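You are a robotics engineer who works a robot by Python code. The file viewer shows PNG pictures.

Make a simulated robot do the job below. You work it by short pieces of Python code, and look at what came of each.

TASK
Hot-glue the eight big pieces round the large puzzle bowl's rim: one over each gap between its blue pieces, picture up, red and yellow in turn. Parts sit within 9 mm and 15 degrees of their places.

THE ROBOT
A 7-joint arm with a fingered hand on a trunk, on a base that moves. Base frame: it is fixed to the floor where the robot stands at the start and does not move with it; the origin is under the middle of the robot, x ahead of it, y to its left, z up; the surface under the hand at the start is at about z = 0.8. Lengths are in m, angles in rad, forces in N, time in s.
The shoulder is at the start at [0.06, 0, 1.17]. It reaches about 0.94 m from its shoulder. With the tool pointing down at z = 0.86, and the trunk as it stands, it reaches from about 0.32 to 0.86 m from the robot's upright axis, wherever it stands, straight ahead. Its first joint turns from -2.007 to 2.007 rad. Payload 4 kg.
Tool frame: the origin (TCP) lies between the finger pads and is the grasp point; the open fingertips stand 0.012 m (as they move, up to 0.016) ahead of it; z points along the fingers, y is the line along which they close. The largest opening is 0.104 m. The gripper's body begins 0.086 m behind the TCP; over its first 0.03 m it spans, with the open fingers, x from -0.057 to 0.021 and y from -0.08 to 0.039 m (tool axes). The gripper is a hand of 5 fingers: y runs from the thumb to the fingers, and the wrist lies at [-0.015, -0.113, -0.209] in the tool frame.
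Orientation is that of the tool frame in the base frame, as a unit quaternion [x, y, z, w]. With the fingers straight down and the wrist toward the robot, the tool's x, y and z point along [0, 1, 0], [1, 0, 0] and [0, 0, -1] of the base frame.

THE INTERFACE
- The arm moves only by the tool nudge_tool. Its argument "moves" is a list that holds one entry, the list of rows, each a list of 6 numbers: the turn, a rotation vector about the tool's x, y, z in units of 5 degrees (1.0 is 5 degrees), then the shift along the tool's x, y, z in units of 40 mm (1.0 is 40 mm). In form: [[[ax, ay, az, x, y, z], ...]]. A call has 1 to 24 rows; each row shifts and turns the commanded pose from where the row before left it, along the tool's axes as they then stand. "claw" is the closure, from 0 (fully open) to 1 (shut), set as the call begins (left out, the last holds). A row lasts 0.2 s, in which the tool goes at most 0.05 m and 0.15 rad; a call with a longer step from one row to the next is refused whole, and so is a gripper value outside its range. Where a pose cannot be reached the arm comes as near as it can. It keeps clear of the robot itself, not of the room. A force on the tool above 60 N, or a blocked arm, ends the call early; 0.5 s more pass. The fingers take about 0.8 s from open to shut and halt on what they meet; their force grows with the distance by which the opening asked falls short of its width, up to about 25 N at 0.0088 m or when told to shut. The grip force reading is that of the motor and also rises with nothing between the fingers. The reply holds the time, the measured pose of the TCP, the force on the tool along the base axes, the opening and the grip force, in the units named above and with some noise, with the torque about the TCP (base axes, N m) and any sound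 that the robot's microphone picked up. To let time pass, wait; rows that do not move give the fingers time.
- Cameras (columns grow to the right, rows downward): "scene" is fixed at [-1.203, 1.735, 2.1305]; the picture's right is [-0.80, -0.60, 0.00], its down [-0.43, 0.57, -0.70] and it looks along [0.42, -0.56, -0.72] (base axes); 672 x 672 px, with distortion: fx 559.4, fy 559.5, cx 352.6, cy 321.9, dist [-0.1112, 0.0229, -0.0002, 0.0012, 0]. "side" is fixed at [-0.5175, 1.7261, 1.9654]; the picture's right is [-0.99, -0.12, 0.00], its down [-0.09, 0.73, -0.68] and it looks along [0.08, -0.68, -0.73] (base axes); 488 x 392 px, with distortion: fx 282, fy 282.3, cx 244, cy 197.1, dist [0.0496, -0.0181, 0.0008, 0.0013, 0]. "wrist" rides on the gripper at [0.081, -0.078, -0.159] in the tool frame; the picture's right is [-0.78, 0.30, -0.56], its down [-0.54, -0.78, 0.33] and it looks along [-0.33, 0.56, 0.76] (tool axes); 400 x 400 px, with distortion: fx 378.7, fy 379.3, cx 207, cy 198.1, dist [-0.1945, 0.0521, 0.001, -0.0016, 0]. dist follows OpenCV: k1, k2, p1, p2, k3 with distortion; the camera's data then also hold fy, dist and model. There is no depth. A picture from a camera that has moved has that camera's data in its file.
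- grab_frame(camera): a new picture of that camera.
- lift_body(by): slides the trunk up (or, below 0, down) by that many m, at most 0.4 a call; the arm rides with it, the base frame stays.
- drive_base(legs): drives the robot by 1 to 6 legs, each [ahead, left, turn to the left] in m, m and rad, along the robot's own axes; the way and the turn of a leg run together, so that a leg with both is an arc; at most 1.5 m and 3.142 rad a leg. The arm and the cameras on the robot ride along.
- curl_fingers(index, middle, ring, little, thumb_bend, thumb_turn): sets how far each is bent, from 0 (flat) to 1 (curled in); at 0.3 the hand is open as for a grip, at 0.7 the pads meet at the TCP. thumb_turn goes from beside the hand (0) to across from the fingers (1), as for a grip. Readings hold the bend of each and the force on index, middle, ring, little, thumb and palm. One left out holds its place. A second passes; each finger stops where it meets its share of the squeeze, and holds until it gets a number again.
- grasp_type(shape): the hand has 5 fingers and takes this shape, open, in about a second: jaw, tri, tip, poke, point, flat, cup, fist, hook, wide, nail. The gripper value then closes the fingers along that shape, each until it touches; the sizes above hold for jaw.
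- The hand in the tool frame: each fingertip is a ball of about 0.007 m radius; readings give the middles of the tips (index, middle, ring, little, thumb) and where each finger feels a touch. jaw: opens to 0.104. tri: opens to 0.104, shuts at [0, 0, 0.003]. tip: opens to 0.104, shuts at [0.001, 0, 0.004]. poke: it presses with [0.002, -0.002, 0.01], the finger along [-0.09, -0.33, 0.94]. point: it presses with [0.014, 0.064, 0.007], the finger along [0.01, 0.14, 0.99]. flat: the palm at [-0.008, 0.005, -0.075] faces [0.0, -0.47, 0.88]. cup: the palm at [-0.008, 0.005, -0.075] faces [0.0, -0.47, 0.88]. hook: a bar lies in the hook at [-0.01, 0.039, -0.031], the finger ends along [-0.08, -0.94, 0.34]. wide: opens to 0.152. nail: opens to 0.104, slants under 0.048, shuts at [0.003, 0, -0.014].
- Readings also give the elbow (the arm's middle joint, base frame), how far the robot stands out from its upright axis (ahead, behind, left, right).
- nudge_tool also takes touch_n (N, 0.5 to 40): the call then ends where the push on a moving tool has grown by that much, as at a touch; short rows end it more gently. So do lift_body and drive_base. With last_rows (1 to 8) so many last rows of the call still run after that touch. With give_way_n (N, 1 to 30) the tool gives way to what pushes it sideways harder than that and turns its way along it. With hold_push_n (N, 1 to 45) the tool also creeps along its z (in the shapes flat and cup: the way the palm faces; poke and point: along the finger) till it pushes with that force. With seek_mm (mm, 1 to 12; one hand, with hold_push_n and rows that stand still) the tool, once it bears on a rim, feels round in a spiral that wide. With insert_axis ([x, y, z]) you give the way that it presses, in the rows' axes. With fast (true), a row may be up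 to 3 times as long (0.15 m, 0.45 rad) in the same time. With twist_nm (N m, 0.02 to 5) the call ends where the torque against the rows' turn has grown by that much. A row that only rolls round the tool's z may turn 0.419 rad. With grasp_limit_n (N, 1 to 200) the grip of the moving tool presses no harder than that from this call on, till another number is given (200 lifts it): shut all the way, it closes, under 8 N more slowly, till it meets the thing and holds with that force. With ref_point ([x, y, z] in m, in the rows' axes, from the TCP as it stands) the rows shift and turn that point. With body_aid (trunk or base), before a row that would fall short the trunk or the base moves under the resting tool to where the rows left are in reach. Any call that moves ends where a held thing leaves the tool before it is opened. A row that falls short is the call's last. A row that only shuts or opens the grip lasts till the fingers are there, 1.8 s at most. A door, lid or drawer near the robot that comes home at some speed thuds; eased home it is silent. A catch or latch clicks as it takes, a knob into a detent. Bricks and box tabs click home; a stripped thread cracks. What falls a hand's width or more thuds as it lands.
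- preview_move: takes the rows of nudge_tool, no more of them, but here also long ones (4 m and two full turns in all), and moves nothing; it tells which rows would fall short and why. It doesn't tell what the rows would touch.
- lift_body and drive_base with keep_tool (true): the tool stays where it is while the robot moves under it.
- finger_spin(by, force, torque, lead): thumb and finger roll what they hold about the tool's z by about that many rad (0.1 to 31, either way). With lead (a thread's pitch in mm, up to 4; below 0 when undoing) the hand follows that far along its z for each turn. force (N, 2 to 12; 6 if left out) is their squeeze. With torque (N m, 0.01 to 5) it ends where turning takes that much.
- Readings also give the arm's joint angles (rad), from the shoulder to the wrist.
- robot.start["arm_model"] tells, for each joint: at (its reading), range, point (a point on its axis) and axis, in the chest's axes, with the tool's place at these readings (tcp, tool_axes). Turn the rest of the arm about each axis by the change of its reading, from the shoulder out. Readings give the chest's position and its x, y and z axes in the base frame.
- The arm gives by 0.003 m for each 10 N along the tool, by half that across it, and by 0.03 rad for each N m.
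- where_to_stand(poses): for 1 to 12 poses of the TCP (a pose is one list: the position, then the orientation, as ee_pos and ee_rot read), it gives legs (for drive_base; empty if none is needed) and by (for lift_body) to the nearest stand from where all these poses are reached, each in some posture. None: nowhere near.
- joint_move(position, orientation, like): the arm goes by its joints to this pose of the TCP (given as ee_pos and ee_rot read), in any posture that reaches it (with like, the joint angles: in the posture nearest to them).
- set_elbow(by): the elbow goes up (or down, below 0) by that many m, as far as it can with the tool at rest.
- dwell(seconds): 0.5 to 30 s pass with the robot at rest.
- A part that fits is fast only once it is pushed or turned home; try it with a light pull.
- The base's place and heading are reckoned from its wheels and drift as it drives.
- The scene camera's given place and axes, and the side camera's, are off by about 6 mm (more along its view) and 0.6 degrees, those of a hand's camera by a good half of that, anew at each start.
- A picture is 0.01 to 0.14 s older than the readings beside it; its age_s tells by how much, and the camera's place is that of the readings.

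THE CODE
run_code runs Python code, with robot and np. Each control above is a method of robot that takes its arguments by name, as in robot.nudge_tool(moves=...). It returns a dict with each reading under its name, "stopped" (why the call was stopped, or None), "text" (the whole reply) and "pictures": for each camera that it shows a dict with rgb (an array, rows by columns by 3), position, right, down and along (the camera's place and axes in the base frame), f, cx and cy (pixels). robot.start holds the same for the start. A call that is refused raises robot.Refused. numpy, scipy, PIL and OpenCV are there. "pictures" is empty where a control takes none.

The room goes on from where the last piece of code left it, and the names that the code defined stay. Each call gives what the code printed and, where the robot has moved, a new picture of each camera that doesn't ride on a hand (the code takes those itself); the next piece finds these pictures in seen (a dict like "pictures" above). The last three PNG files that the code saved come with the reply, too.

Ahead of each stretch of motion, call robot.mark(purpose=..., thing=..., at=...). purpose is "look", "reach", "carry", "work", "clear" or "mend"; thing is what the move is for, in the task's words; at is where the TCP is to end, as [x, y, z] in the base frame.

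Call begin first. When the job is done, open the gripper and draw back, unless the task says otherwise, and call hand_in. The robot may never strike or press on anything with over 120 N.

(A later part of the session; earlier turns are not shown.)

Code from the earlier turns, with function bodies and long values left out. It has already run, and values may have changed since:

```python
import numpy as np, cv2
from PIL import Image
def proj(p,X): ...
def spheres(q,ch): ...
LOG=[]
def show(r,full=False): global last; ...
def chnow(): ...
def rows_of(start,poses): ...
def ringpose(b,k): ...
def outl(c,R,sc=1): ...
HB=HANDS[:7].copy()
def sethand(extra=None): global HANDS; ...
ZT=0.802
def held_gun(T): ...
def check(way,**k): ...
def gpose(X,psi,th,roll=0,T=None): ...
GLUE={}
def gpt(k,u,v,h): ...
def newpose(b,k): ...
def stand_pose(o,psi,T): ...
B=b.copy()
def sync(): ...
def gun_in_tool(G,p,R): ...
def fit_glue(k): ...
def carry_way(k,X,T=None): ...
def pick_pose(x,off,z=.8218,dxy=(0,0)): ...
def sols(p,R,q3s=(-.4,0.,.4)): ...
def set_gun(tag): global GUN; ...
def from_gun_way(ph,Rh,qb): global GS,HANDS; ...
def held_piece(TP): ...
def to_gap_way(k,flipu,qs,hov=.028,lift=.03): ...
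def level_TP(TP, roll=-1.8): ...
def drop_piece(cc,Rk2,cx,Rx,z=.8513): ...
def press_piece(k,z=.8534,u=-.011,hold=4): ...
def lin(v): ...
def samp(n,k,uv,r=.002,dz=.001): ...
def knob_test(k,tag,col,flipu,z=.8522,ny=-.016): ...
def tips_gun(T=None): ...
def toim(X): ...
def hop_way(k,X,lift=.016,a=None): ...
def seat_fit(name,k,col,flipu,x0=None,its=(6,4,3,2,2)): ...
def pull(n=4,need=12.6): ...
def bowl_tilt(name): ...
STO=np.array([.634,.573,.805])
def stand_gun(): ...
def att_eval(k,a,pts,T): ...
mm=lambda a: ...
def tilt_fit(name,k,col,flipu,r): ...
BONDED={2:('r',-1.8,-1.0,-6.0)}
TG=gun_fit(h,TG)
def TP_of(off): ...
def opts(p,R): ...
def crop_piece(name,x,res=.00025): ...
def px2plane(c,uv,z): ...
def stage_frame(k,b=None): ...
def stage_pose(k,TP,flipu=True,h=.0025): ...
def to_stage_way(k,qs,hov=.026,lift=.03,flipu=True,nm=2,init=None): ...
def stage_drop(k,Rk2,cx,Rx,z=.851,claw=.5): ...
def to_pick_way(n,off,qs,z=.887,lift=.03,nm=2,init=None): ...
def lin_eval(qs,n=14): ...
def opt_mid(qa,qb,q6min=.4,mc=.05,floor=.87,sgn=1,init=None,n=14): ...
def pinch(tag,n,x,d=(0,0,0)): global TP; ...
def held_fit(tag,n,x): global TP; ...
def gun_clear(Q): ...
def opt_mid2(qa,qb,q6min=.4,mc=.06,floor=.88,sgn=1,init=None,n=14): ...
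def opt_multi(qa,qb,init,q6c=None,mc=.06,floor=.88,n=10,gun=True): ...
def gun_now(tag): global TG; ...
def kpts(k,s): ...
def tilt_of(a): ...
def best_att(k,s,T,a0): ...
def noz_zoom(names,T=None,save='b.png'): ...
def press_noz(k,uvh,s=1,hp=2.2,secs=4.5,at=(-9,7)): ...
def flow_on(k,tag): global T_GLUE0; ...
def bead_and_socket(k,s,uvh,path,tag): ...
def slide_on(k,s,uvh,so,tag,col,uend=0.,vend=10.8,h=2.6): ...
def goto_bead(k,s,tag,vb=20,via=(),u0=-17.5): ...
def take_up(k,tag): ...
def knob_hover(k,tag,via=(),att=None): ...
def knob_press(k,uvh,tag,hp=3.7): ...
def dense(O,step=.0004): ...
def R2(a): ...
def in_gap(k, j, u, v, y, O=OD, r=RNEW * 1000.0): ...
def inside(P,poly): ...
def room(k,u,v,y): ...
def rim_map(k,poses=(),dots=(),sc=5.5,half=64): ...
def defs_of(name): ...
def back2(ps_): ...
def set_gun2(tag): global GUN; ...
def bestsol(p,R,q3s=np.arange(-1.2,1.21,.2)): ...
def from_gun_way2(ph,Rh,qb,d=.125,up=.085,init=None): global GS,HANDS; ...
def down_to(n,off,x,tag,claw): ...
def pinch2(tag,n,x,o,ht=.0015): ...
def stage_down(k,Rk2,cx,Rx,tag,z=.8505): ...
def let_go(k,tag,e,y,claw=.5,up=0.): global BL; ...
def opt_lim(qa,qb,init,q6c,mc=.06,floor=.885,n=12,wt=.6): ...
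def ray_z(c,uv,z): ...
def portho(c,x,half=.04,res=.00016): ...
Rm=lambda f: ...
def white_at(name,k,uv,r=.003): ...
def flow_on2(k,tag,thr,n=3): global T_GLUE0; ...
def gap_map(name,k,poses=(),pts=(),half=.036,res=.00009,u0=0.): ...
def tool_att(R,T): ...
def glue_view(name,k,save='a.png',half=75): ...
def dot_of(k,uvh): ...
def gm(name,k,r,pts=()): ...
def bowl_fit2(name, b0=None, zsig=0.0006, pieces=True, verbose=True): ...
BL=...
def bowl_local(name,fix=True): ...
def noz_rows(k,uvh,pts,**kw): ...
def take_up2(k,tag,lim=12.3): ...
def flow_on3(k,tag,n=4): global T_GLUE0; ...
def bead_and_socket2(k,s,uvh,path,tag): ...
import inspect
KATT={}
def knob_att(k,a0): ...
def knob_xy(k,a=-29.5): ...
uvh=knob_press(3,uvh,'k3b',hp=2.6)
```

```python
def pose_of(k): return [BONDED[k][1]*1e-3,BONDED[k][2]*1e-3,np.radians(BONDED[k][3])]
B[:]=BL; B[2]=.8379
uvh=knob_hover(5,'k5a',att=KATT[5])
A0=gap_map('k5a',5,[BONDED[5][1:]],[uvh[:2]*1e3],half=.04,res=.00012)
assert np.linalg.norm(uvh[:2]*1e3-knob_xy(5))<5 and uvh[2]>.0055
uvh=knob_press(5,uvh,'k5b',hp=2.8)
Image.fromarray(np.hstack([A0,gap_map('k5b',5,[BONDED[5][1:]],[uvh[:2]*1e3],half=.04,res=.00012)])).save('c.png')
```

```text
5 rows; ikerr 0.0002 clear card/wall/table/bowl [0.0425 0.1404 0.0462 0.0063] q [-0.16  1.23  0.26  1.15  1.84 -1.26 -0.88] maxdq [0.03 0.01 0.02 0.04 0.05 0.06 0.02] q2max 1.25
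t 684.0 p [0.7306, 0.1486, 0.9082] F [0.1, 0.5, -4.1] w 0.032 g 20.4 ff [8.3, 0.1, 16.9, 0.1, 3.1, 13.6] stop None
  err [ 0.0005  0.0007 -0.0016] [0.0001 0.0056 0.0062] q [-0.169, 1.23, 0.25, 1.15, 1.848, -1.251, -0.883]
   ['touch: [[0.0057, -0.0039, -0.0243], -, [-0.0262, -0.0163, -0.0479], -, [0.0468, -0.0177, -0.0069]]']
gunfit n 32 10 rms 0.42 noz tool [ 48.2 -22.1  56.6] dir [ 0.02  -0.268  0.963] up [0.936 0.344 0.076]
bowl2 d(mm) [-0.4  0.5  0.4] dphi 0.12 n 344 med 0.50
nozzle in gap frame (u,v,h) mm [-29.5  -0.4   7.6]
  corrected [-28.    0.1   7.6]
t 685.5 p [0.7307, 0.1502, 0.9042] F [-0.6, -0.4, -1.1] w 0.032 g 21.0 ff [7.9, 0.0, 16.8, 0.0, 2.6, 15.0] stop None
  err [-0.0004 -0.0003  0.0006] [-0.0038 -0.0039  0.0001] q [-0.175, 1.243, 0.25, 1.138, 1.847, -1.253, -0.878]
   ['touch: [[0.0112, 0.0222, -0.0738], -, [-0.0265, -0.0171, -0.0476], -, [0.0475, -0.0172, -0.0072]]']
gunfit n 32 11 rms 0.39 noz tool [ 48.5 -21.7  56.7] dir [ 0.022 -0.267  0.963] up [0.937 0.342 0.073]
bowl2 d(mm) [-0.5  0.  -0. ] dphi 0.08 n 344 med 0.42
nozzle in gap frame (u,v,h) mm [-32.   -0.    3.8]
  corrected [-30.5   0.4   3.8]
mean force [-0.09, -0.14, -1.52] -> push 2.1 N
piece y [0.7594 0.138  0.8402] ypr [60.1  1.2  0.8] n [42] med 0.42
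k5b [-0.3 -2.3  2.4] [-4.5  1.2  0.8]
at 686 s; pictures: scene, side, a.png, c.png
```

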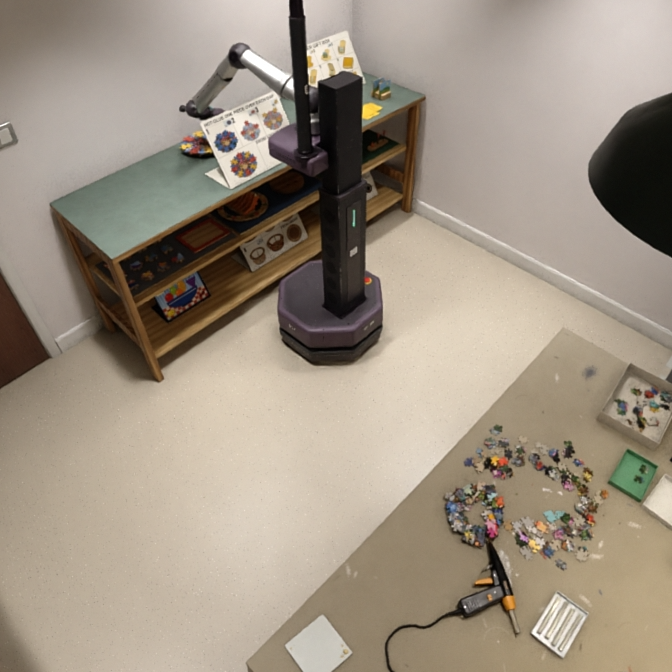

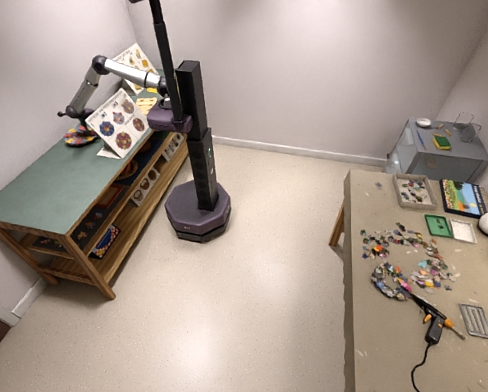

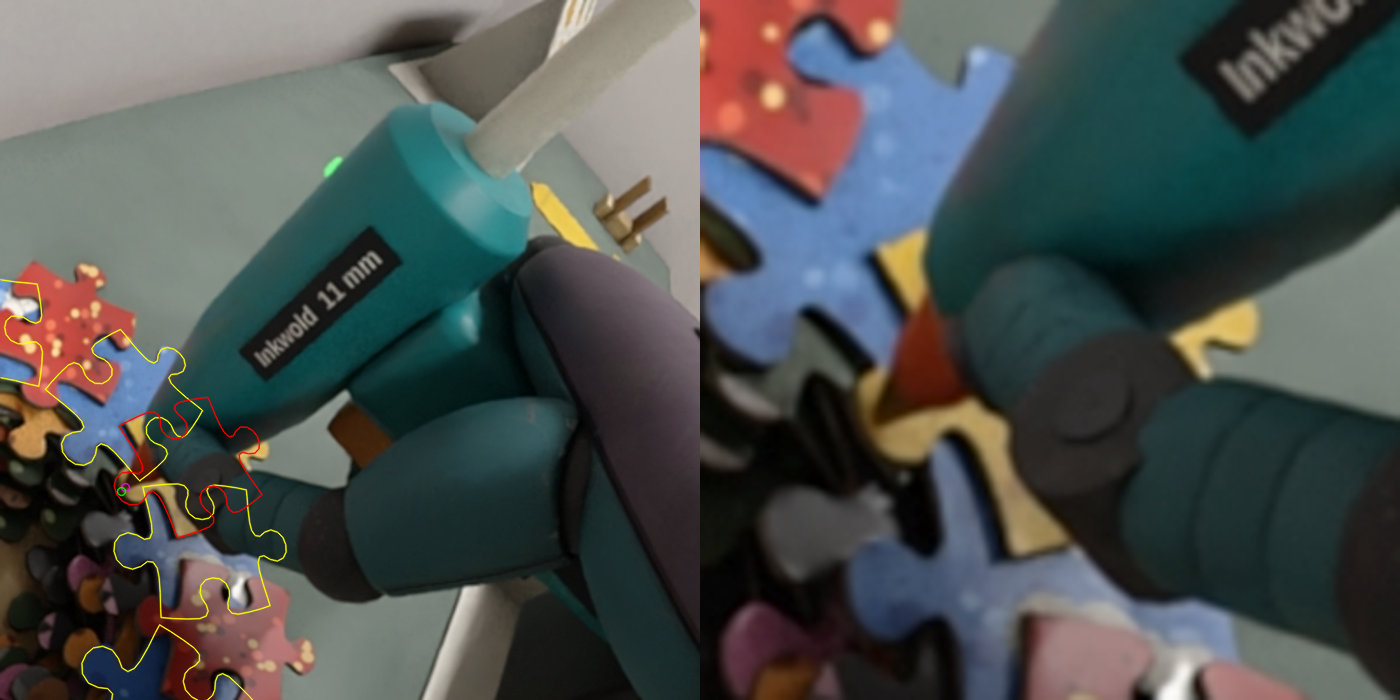

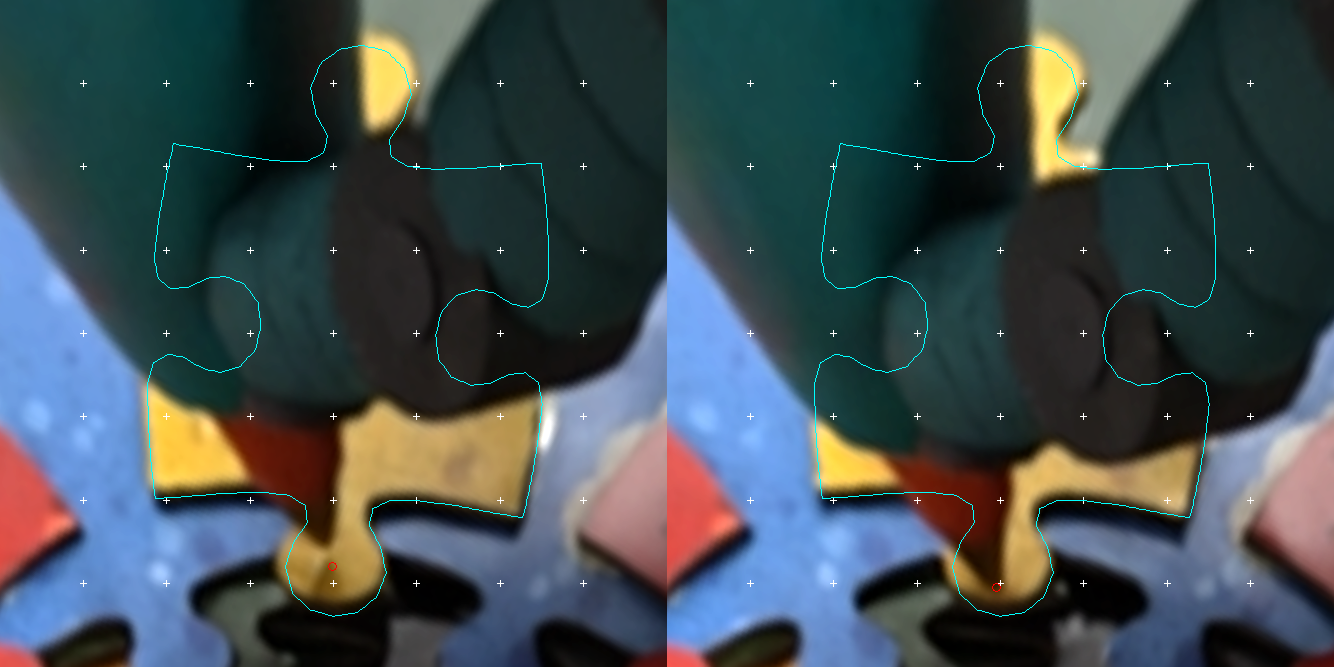

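```python
def knob_test(k,hp):
    B[:]=BL; B[2]=.8379
    uvh=knob_hover(k,'k%da'%k,att=KATT[k])
    A0=gap_map('k%da'%k,k,[BONDED[k][1:]],[uvh[:2]*1e3],half=.04,res=.00012)
    assert np.linalg.norm(uvh[:2]*1e3-knob_xy(k))<5 and uvh[2]>.0055
    uvh=knob_press(k,uvh,'k%db'%k,hp=hp)
    Image.fromarray(np.hstack([A0,gap_map('k%db'%k,k,[BONDED[k][1:]],[uvh[:2]*1e3],half=.04,res=.00012)])).save('c.png'); return uvh
uvh=knob_test(7,2.8)
```

```text
5 rows; ikerr 0.0002 clear card/wall/table/bowl [0.0482 0.076  0.0462 0.0063] q [-0.17  1.32  0.25  0.93  1.76 -1.12 -1.1 ] maxdq [0.   0.03 0.   0.06 0.03 0.04 0.06] q2max 1.32
t 687.4 p [0.8075, 0.1622, 0.9087] F [-0.5, -0.2, -3.7] w 0.032 g 21.1 ff [8.3, 0.0, 17.0, 0.1, 3.1, 13.7] stop None
  err [ 0.0005  0.0007 -0.0002] [0.0004 0.0061 0.0002] q [-0.169, 1.321, 0.267, 0.934, 1.754, -1.126, -1.105]
   ['touch: [[0.0062, -0.0041, -0.0245], -, [-0.0262, -0.0171, -0.0481], -, [0.048, -0.018, -0.0075]]']
gunfit n 32 12 rms 0.43 noz tool [ 48.1 -22.2  56.7] dir [ 0.019 -0.269  0.963] up [0.936 0.344 0.078]
bowl2 d(mm) [ 0.9  0.2 -0.1] dphi -0.23 n 349 med 0.52
nozzle in gap frame (u,v,h) mm [-30.3  -1.9   8.5]
  corrected [-29.5  -3.2   8.5]
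t 688.8 p [0.8077, 0.1609, 0.9036] F [-0.6, 0.1, -1.2] w 0.0321 g 21.3 ff [8.1, 0.1, 16.9, 0.0, 3.1, 14.6] stop None
  err [-0.0009 -0.002   0.0011] [ 0.0006 -0.0048 -0.0008] q [-0.173, 1.337, 0.265, 0.918, 1.751, -1.124, -1.101]
   ['touch: [[0.0123, 0.0222, -0.073], -, [-0.0266, -0.0167, -0.048], -, [0.0477, -0.0183, -0.0076]]']
gunfit n 32 11 rms 0.46 noz tool [ 48.8 -22.5  56.5] dir [ 0.025 -0.273  0.962] up [0.936 0.345 0.074]
bowl2 d(mm) [ 0.4 -0.9 -0.1] dphi -0.24 n 341 med 0.49
nozzle in gap frame (u,v,h) mm [-28.2  -0.2   3.7]
  corrected [-27.4  -1.5   3.7]
mean force [-0.58, 0.2, -1.69] -> push 2.0 N
piece y [0.8754 0.1742 0.8407] ypr [157.4   2.5   0.3] n [104] med 0.38
k7b [ 1.6 -0.7  2.9] [3.1 2.5 0.3]
at 689 s; pictures: scene, side, a.png, c.png
```

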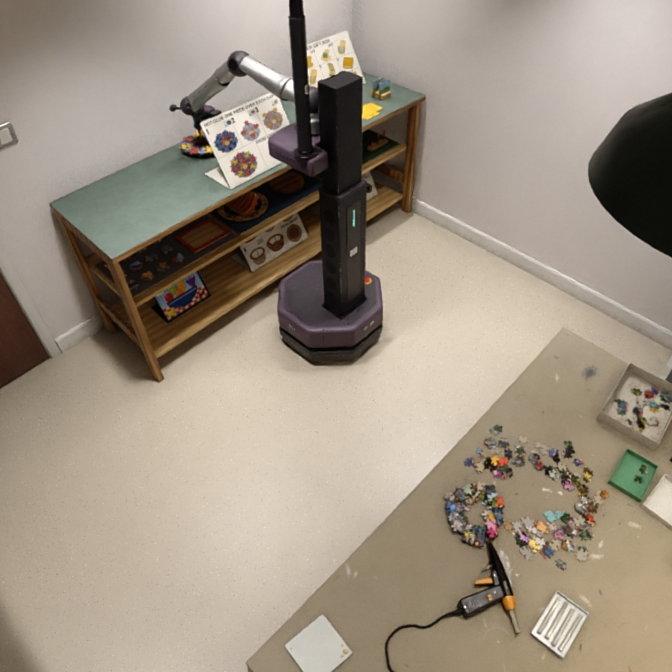

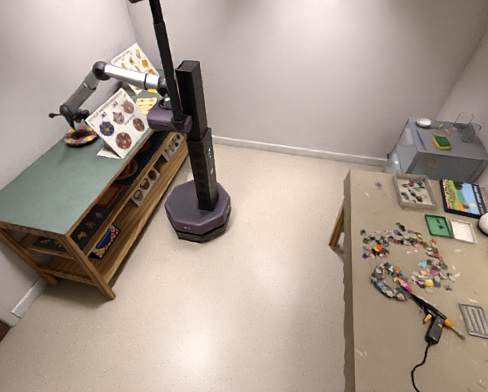

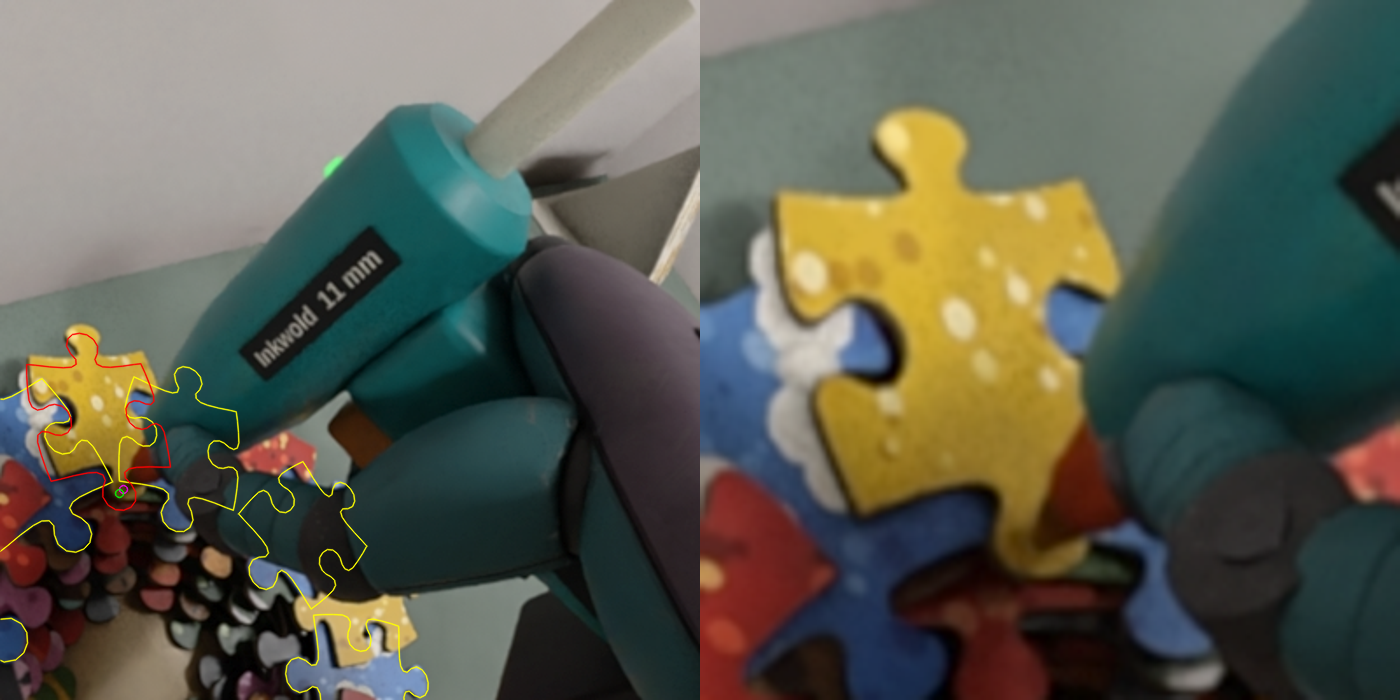

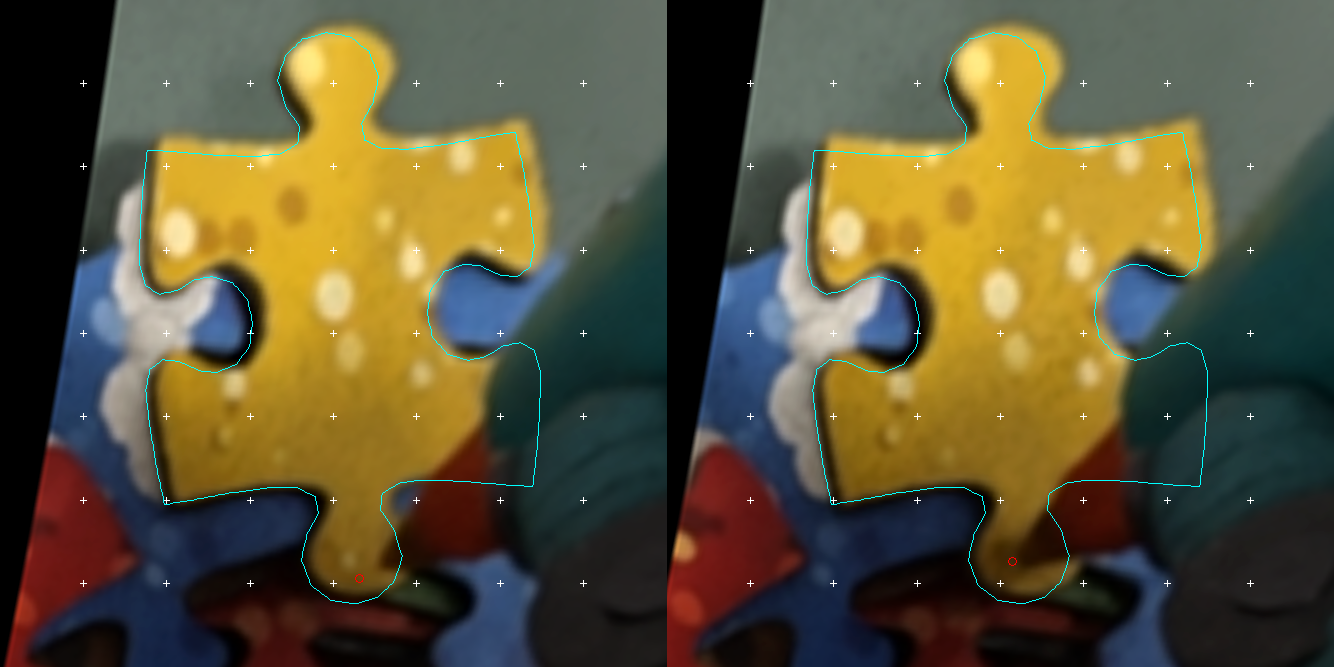

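```python
k=1; B[:]=BL; B[2]=.8379
uvh=knob_hover(k,'k1a',att=KATT[k])
A0=gap_map('k1a',k,[BONDED[k][1:]],[uvh[:2]*1e3],half=.04,res=.00012)
assert np.linalg.norm(uvh[:2]*1e3-knob_xy(k))<5 and uvh[2]>.0055
show(robot.dwell(seconds=4))
uvh=knob_press(k,uvh,'k1b',hp=2.9)
Image.fromarray(np.hstack([A0,gap_map('k1b',k,[BONDED[k][1:]],[uvh[:2]*1e3],half=.04,res=.00012)])).save('c.png')
```

```text
5 rows; ikerr 0.0002 clear card/wall/table/bowl [0.0427 0.078  0.0462 0.0063] q [-0.28  1.32  0.3   0.95  1.8  -1.24 -1.02] maxdq [0.03 0.01 0.01 0.01 0.01 0.03 0.03] q2max 1.32
t 690.7 p [0.7793, 0.237, 0.908] F [0.1, 0.5, -3.2] w 0.032 g 20.9 ff [8.3, 0.0, 17.0, 0.0, 3.0, 13.7] stop None
  err [-0.0016  0.0012 -0.0011] [0.0003 0.0064 0.0037] q [-0.291, 1.311, 0.278, 0.955, 1.815, -1.232, -1.03]
   ['touch: [[0.007, -0.004, -0.0257], -, [-0.0263, -0.0172, -0.0479], -, [0.0477, -0.0184, -0.0077]]']
gunfit n 32 13 rms 0.46 noz tool [ 48.3 -22.7  56.5] dir [ 0.02  -0.272  0.962] up [0.934 0.347 0.079]
bowl2 d(mm) [-0.3  1.2 -0.2] dphi 0.13 n 639 med 0.57
nozzle in gap frame (u,v,h) mm [-30.5   1.8   8.1]
  corrected [-31.8   1.1   8.1]
t 694.7 p [0.7794, 0.2371, 0.9079] F [0.0, -0.1, -3.6] w 0.032 g 21.1 ff [8.3, 0.1, 17.1, 0.1, 3.0, 13.7] stop None
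t 696.1 p [0.7822, 0.2373, 0.9044] F [0.2, 0.8, -2.4] w 0.0321 g 21.5 ff [8.1, 0.0, 17.1, 0.0, 3.1, 14.2] stop None
  err [ 0.0007 -0.0011  0.0018] [-0.0001 -0.0014 -0.0003] q [-0.293, 1.323, 0.278, 0.942, 1.813, -1.23, -1.03]
   ['touch: [[0.0123, 0.0222, -0.0729], -, [-0.0257, -0.0176, -0.0485], -, [0.0483, -0.0188, -0.0071]]']
gunfit n 32 12 rms 0.45 noz tool [ 48.7 -22.6  56.6] dir [ 0.023 -0.273  0.962] up [0.937 0.342 0.075]
bowl2 d(mm) [-0.1  0.9  0.4] dphi 0.16 n 616 med 0.57
nozzle in gap frame (u,v,h) mm [-29.1   0.4   4. ]
  corrected [-30.4  -0.4   4. ]
mean force [-0.07, -0.04, -2.46] -> push 1.2 N
piece y [0.8347 0.2893 0.8408] ypr [-118.    -2.4   -0.1] n [90] med 0.28
k1b [ 0.1 -0.3  2.5] [-2.5 -2.4 -0.1]
at 696 s; pictures: scene, side, a.png, c.png
```

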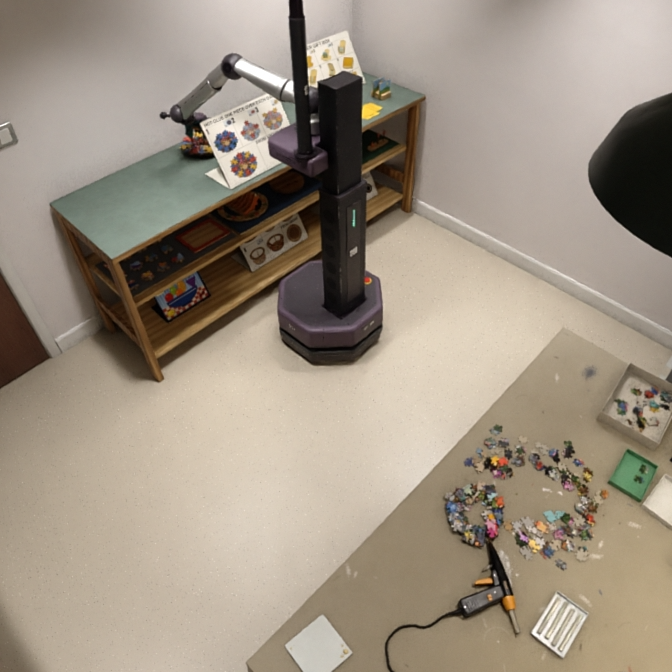

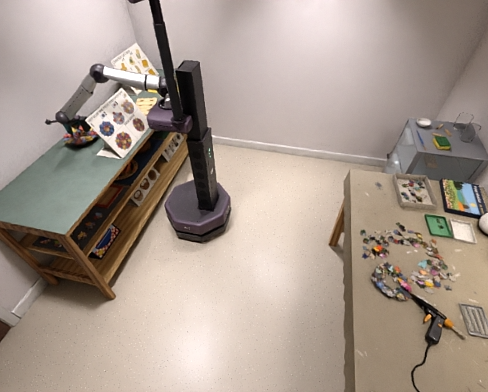

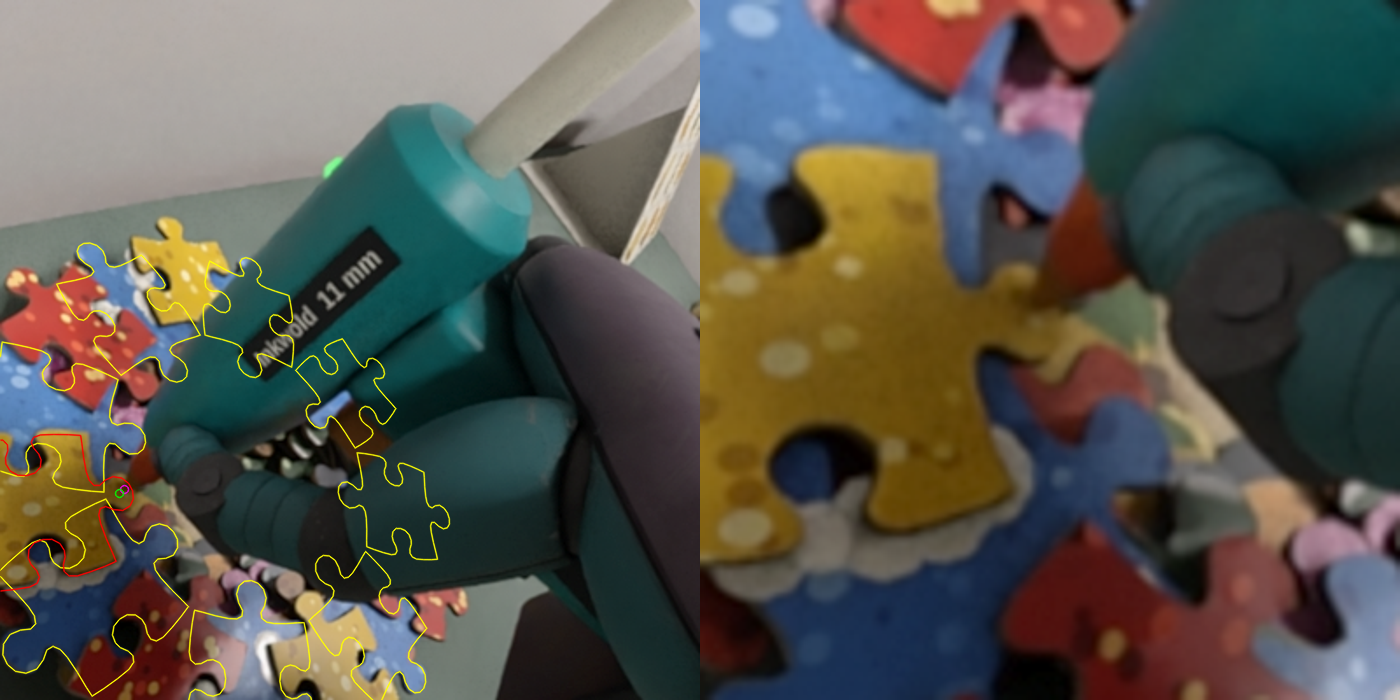

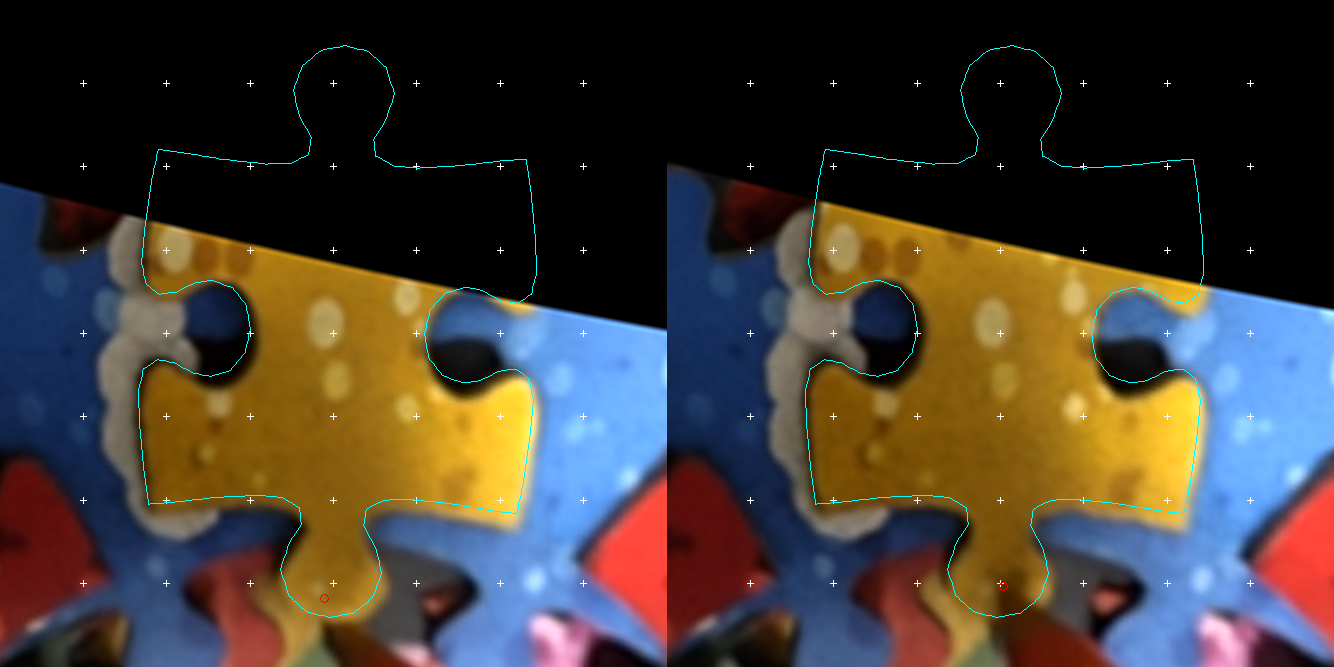

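```python
sync(); sethand(held_gun(TG)); tips_gun()
for ps_ in (16,22,26,30,34):
    way=back2(ps_)+[stand_pose(STO,np.radians(ps_),TG)]
    print(ps_,end=' '); s_,ps,o=check(way,v=.045,blend=.04)
    print('   end pose',way[-1][0].round(3),way[-1][1].round(2).tolist())
```

```text
tau -15.8 pitch 1.3 tips in gun [[35.2, -1.2, 91.0], [38.5, -7.4, 77.5], [8.3, -2.3, 61.7], [11.8, -7.9, 52.8], [51.6, 18.4, 130.1]]
16 17 rows; ikerr 0.0002 clear card/wall/table/bowl [ 0.0441  0.1129 -0.0191  0.0268] q [-1.02  2.1   0.14  0.08  1.18 -1.69  0.36] maxdq [0.07 0.16 0.02 0.27 0.11 0.13 0.22] q2max 2.1
   end pose [0.689 0.566 0.898] [[-0.07, -0.01, 1.0], [0.34, -0.94, 0.01], [0.94, 0.34, 0.07]]
22 16 rows; ikerr 0.0002 clear card/wall/table/bowl [ 0.0431  0.1132 -0.0191  0.0281] q [-0.98  1.94  0.15  0.43  1.11 -1.69  0.55] maxdq [0.07 0.14 0.02 0.18 0.12 0.13 0.23] q2max 1.94
   end pose [0.69  0.571 0.898] [[-0.11, 0.08, 0.99], [0.33, -0.94, 0.12], [0.94, 0.34, 0.07]]
26 16 rows; ikerr 0.0001 clear card/wall/table/bowl [ 0.0431  0.1132 -0.0192  0.0279] q [-0.97  1.89  0.15  0.54  1.06 -1.67  0.63] maxdq [0.07 0.13 0.02 0.16 0.12 0.12 0.23] q2max 1.89
   end pose [0.69  0.575 0.898] [[-0.13, 0.15, 0.98], [0.32, -0.93, 0.18], [0.94, 0.34, 0.07]]
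30 16 rows; ikerr 0.0001 clear card/wall/table/bowl [ 0.0432  0.1132 -0.0192  0.0279] q [-0.95  1.86  0.15  0.64  1.   -1.66  0.69] maxdq [0.07 0.13 0.02 0.16 0.12 0.11 0.23] q2max 1.86
   end pose [0.689 0.579 0.898] [[-0.15, 0.21, 0.96], [0.31, -0.92, 0.25], [0.94, 0.34, 0.07]]
34 16 rows; ikerr 0.0001 clear card/wall/table/bowl [ 0.0432  0.1132 -0.0192  0.0279] q [-0.93  1.83  0.15  0.72  0.93 -1.64  0.75] maxdq [0.07 0.13 0.02 0.15 0.12 0.1  0.23] q2max 1.83
   end pose [0.689 0.583 0.898] [[-0.18, 0.28, 0.94], [0.3, -0.9, 0.32], [0.94, 0.34, 0.07]]
at 696 s; pictures: none, as the robot has not moved
```

```python
print(robot.start['arm_model'] if len(str(robot.start['arm_model']))<2500 else [j['range'] for j in robot.start['arm_model']['joints']])
sethand()
for ps_,sto in ((30,STO),(34,STO),(30,np.array([.622,.565,.805])),(26,np.array([.622,.565,.805]))):
    STO0=STO.copy(); STO=sto.copy()
    way=back2(ps_)+[stand_pose(STO,np.radians(ps_),TG)]; STO=STO0
    print(ps_,sto,end=' '); s_,ps,o=check(way,v=.045,blend=.04)
    print('   ',robot.preview_move(moves=[rows_of(s_,ps)])['text'][:400])
for l in LOG:
    if l.get('ee_pos') and l['ee_pos'][1]>.55 and l['ee_pos'][2]<.91 and l['clock']>440: print(l['clock'],l['ee_pos'],l['ee_rot'],l['joint angles'],l['elbow'],l['contact_force'])
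```

```text
{'at': [1.23168, 0.33126, 0.99431, 2.15984, -0.37001, 0.1871, -0.0096], 'range': [[-1.95477, 1.95477], [-0.31416, 2.70526], [-2.56563, 2.56563], [0.03491, 2.6529], [-2.86234, 2.86234], [-2.00713, 2.00713], [-3.00197, 3.00197]], 'point': [[0.0591, -0.0001, -0.0998], [0.059, -0.0001, 0.0002], [0.0703, -0.0323, 0.0995], [0.0966, -0.1075, 0.3312], [0.1795, -0.1077, 0.2559], [0.3558, -0.1081, 0.0959], [0.3979, -0.1081, 0.04]], 'axis': [[0.0008, 0.0001, -1.0], [0.943, 0.3327, 0.0008], [0.1074, -0.3068, 0.9457], [0.2501, 0.929, 0.2729], [0.7404, -0.0018, -0.6722], [0.0075, 1.0, 0.0056], [0.6025, -0.0001, -0.7981]], 'slides': [False, False, False, False, False, False, False], 'tcp': [0.4694, -0.0931, -0.1132], 'tool_axes': [[-0.0002, 1.0, -0.0003], [1.0, 0.0002, 0.0008], [0.0008, -0.0003, -1.0]]}
30 [0.634 0.573 0.805] 16 rows; ikerr 0.0001 clear card/wall/table/bowl [ 0.0432  0.1349 -0.0192  0.0806] q [-0.95  1.86  0.15  0.64  1.   -1.66  0.69] maxdq [0.07 0.13 0.02 0.16 0.12 0.11 0.23] q2max 1.86
    would fall short: row 16 (row 16: the arm would meet the robot's body; short by 0.006 m and 0.017 rad; the last pose is in reach with the trunk moved by -0.05 m; with body_aid the robot looks for a place from which the rows are in reach)
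fingertips at the last pose, as now bent (base frame): [[0.666, 0.59, 0.895], [0.672, 0.586, 0.881], [0.644, 0.576, 0.865], [0.649, 0.572, 0.856], [0.67, 0.615, 0
34 [0.634 0.573 0.805] 16 rows; ikerr 0.0001 clear card/wall/table/bowl [ 0.0432  0.1349 -0.0192  0.0806] q [-0.93  1.83  0.15  0.72  0.93 -1.64  0.75] maxdq [0.07 0.13 0.02 0.15 0.12 0.1  0.23] q2max 1.83
    every row is in reach
fingertips at the last pose, as now bent (base frame): [[0.665, 0.592, 0.895], [0.671, 0.589, 0.881], [0.644, 0.576, 0.865], [0.649, 0.573, 0.856], [0.667, 0.617, 0.934]]
30 [0.622 0.565 0.805] 16 rows; ikerr 0.0001 clear card/wall/table/bowl [ 0.0432  0.1349 -0.0192  0.0806] q [-0.95  1.82  0.15  0.73  1.   -1.69  0.74] maxdq [0.07 0.12 0.02 0.13 0.12 0.11 0.23] q2max 1.82
    every row is in reach
fingertips at the last pose, as now bent (base frame): [[0.654, 0.582, 0.895], [0.66, 0.578, 0.881], [0.632, 0.568, 0.865], [0.637, 0.564, 0.856], [0.658, 0.607, 0.934]]
26 [0.622 0.565 0.805] 16 rows; ikerr 0.0001 clear card/wall/table/bowl [ 0.0431  0.1349 -0.0192  0.0807] q [-0.96  1.85  0.15  0.65  1.06 -1.71  0.68] maxdq [0.07 0.12 0.02 0.15 0.12 0.12 0.23] q2max 1.85
    would fall short: row 16 (row 16: the arm would meet the robot's body; short by 0.008 m and 0.017 rad; the last pose is in reach with the trunk moved by -0.05 m; with body_aid the robot looks for a place from which the rows are in reach)
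fingertips at the last pose, as now bent (base frame): [[0.655, 0.58, 0.895], [0.661, 0.576, 0.881], [0.632, 0.567, 0.865], [0.637, 0.564, 0.856], [0.66, 0.605, 0
476.9 [0.6906, 0.5804, 0.9031] [0.686, 0.195, 0.698, -0.061] [-0.991, 1.674, 0.016, 0.93, 1.15, -1.461, 0.913] [0.3414, 0.4627, 1.1724] [-0.4, 0.0, -3.6]
478.0 [0.6886, 0.5764, 0.8927] [0.683, 0.18, 0.705, -0.062] [-0.99, 1.71, 0.023, 0.887, 1.159, -1.475, 0.929] [0.3423, 0.4615, 1.1588] [0.2, 0.3, -1.9]
479.5 [0.6897, 0.5779, 0.8932] [0.686, 0.181, 0.702, -0.063] [-0.988, 1.707, 0.024, 0.89, 1.159, -1.471, 0.927] [0.3438, 0.4618, 1.1636] [-1.0, -0.3, 0.1]
480.4 [0.6895, 0.5783, 0.8927] [0.684, 0.182, 0.704, -0.061] [-0.99, 1.714, 0.023, 0.881, 1.159, -1.475, 0.923] [0.3422, 0.4618, 1.1591] [-0.8, 0.0, 3.0]
481.6 [0.6896, 0.5771, 0.8932] [0.683, 0.183, 0.704, -0.06] [-0.99, 1.716, 0.023, 0.88, 1.159, -1.475, 0.923] [0.3422, 0.4618, 1.1591] [-1.9, 0.4, 2.5]
482.6 [0.6711, 0.5659, 0.8909] [0.682, 0.181, 0.706, -0.06] [-1.007, 1.691, 0.014, 0.972, 1.173, -1.51, 0.988] [0.3409, 0.4658, 1.1694] [0.2, 1.5, -0.3]
571.2 [0.6564, 0.5587, 0.8893] [0.717, 0.132, 0.675, -0.11] [-0.956, 1.588, 0.133, 1.124, 1.147, -1.473, 1.075] [0.355, 0.4579, 1.2039] [-0.2, -0.5, 0.5]
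572.4 [0.6858, 0.5756, 0.8895] [0.717, 0.131, 0.676, -0.11] [-0.942, 1.637, 0.131, 0.976, 1.141, -1.422, 0.986] [0.3552, 0.4554, 1.1838] [-0.4, 0.1, 0.3]
573.9 [0.686, 0.5758, 0.8893] [0.718, 0.132, 0.675, -0.111] [-0.942, 1.637, 0.131, 0.974, 1.141, -1.421, 0.984] [0.3552, 0.4554, 1.1838] [-0.7, 0.2, 1.1]
575.4 [0.6856, 0.5755, 0.888] [0.717, 0.133, 0.676, -0.109] [-0.942, 1.639, 0.129, 0.972, 1.14, -1.421, 0.986] [0.3557, 0.4535, 1.1836] [0.3, 0.7, 0.7]
576.3 [0.6853, 0.5757, 0.8879] [0.718, 0.13, 0.675, -0.112] [-0.941, 1.637, 0.131, 0.974, 1.141, -1.419, 0.988] [0.3579, 0.4548, 1.1866] [1.8, -0.4, 0.4]
577.2 [0.6852, 0.5759, 0.8878] [0.718, 0.13, 0.675, -0.113] [-0.941, 1.637, 0.133, 0.974, 1.141, -1.419, 0.988] [0.3579, 0.4548, 1.1866] [2.3, 1.3, 0.2]
578.7 [0.6857, 0.5768, 0.8879] [0.717, 0.13, 0.675, -0.112] [-0.941, 1.637, 0.131, 0.976, 1.14, -1.419, 0.99] [0.3579, 0.4548, 1.1866] [-0.4, -0.9, 0.5]
580.2 [0.6856, 0.5771, 0.8876] [0.718, 0.13, 0.675, -0.113] [-0.942, 1.637, 0.131, 0.976, 1.141, -1.419, 0.988] [0.3579, 0.4548, 1.1866] [-0.4, 0.2, 0.2]
581.7 [0.6857, 0.5772, 0.8883] [0.716, 0.131, 0.676, -0.112] [-0.942, 1.637, 0.131, 0.976, 1.14, -1.419, 0.99] [0.3579, 0.4548, 1.1866] [-0.4, 0.6, -0.2]
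582.7 [0.6859, 0.5769, 0.8881] [0.717, 0.131, 0.676, -0.112] [-0.941, 1.635, 0.131, 0.977, 1.14, -1.417, 0.988] [0.3579, 0.4548, 1.1866] [1.4, 0.2, 1.1]
at 696 s; pictures: scene, side
```

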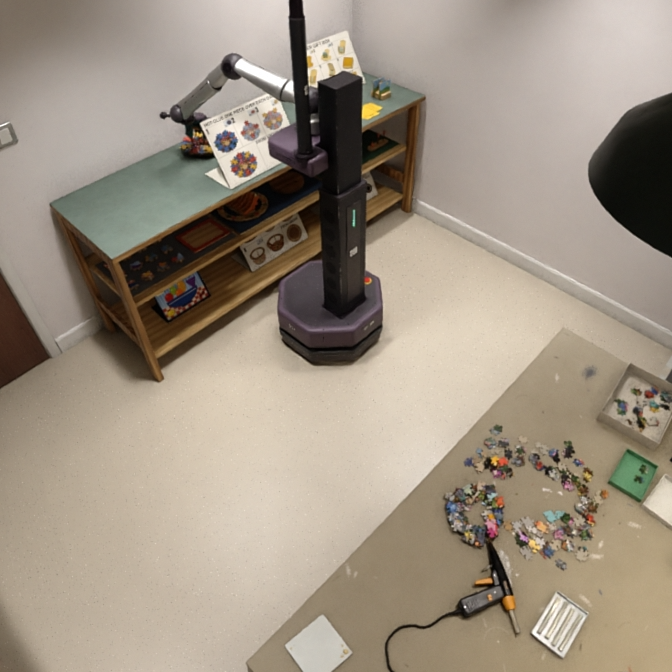

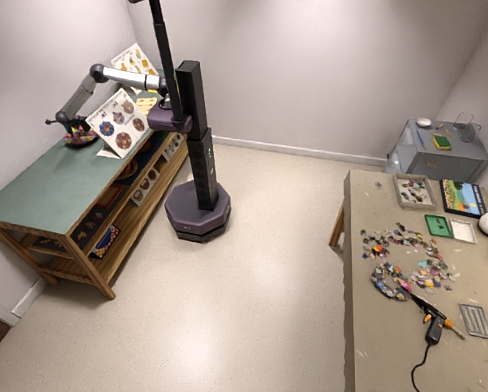

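```python
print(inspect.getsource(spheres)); print(HB.round(3)); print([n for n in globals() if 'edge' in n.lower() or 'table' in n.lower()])
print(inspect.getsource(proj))
way=back2(32)+[stand_pose([.628,.569,.805],np.radians(32),TG)]; s_,ps,o=check(way,v=.045,blend=.04)
S=spheres(o[-1,5:],chnow()); low=S[S[:,2]-S[:,3]<ZT+.03]; print(low.round(3))
c=seen['side']; print(c.keys())
Image.fromarray(c['rgb'][30:250,0:220]).resize((1100,1100),Image.BICUBIC).save('a.png')
Image.fromarray(seen['scene']['rgb'][40:300,30:440]).resize((1640,1040),Image.BICUBIC).save('b.png')
```

```text
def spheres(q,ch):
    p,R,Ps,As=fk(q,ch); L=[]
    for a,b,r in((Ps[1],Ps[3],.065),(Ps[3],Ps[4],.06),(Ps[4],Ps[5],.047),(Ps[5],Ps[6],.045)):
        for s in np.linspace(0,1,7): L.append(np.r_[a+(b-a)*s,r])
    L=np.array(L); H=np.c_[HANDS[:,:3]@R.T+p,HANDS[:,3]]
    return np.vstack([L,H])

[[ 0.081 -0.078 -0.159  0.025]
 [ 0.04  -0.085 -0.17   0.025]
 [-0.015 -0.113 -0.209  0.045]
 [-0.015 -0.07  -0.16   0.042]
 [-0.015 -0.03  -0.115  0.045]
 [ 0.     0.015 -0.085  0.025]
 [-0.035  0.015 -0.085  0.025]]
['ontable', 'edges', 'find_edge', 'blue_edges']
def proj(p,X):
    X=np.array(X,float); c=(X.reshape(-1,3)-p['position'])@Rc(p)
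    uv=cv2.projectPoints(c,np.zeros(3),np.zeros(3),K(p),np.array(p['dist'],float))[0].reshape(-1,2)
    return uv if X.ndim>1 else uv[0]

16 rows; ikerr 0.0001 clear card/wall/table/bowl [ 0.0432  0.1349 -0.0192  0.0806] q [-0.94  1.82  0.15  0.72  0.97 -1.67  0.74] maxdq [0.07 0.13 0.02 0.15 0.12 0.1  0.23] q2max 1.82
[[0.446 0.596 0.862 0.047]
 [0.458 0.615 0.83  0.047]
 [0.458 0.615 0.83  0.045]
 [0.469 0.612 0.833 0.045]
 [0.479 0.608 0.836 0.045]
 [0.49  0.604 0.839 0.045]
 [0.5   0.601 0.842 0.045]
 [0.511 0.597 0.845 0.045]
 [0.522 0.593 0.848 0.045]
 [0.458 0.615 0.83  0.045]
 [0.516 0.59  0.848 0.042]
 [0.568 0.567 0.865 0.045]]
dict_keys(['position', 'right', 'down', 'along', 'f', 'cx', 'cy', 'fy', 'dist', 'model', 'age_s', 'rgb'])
at 696 s; pictures: a.png, b.png
```

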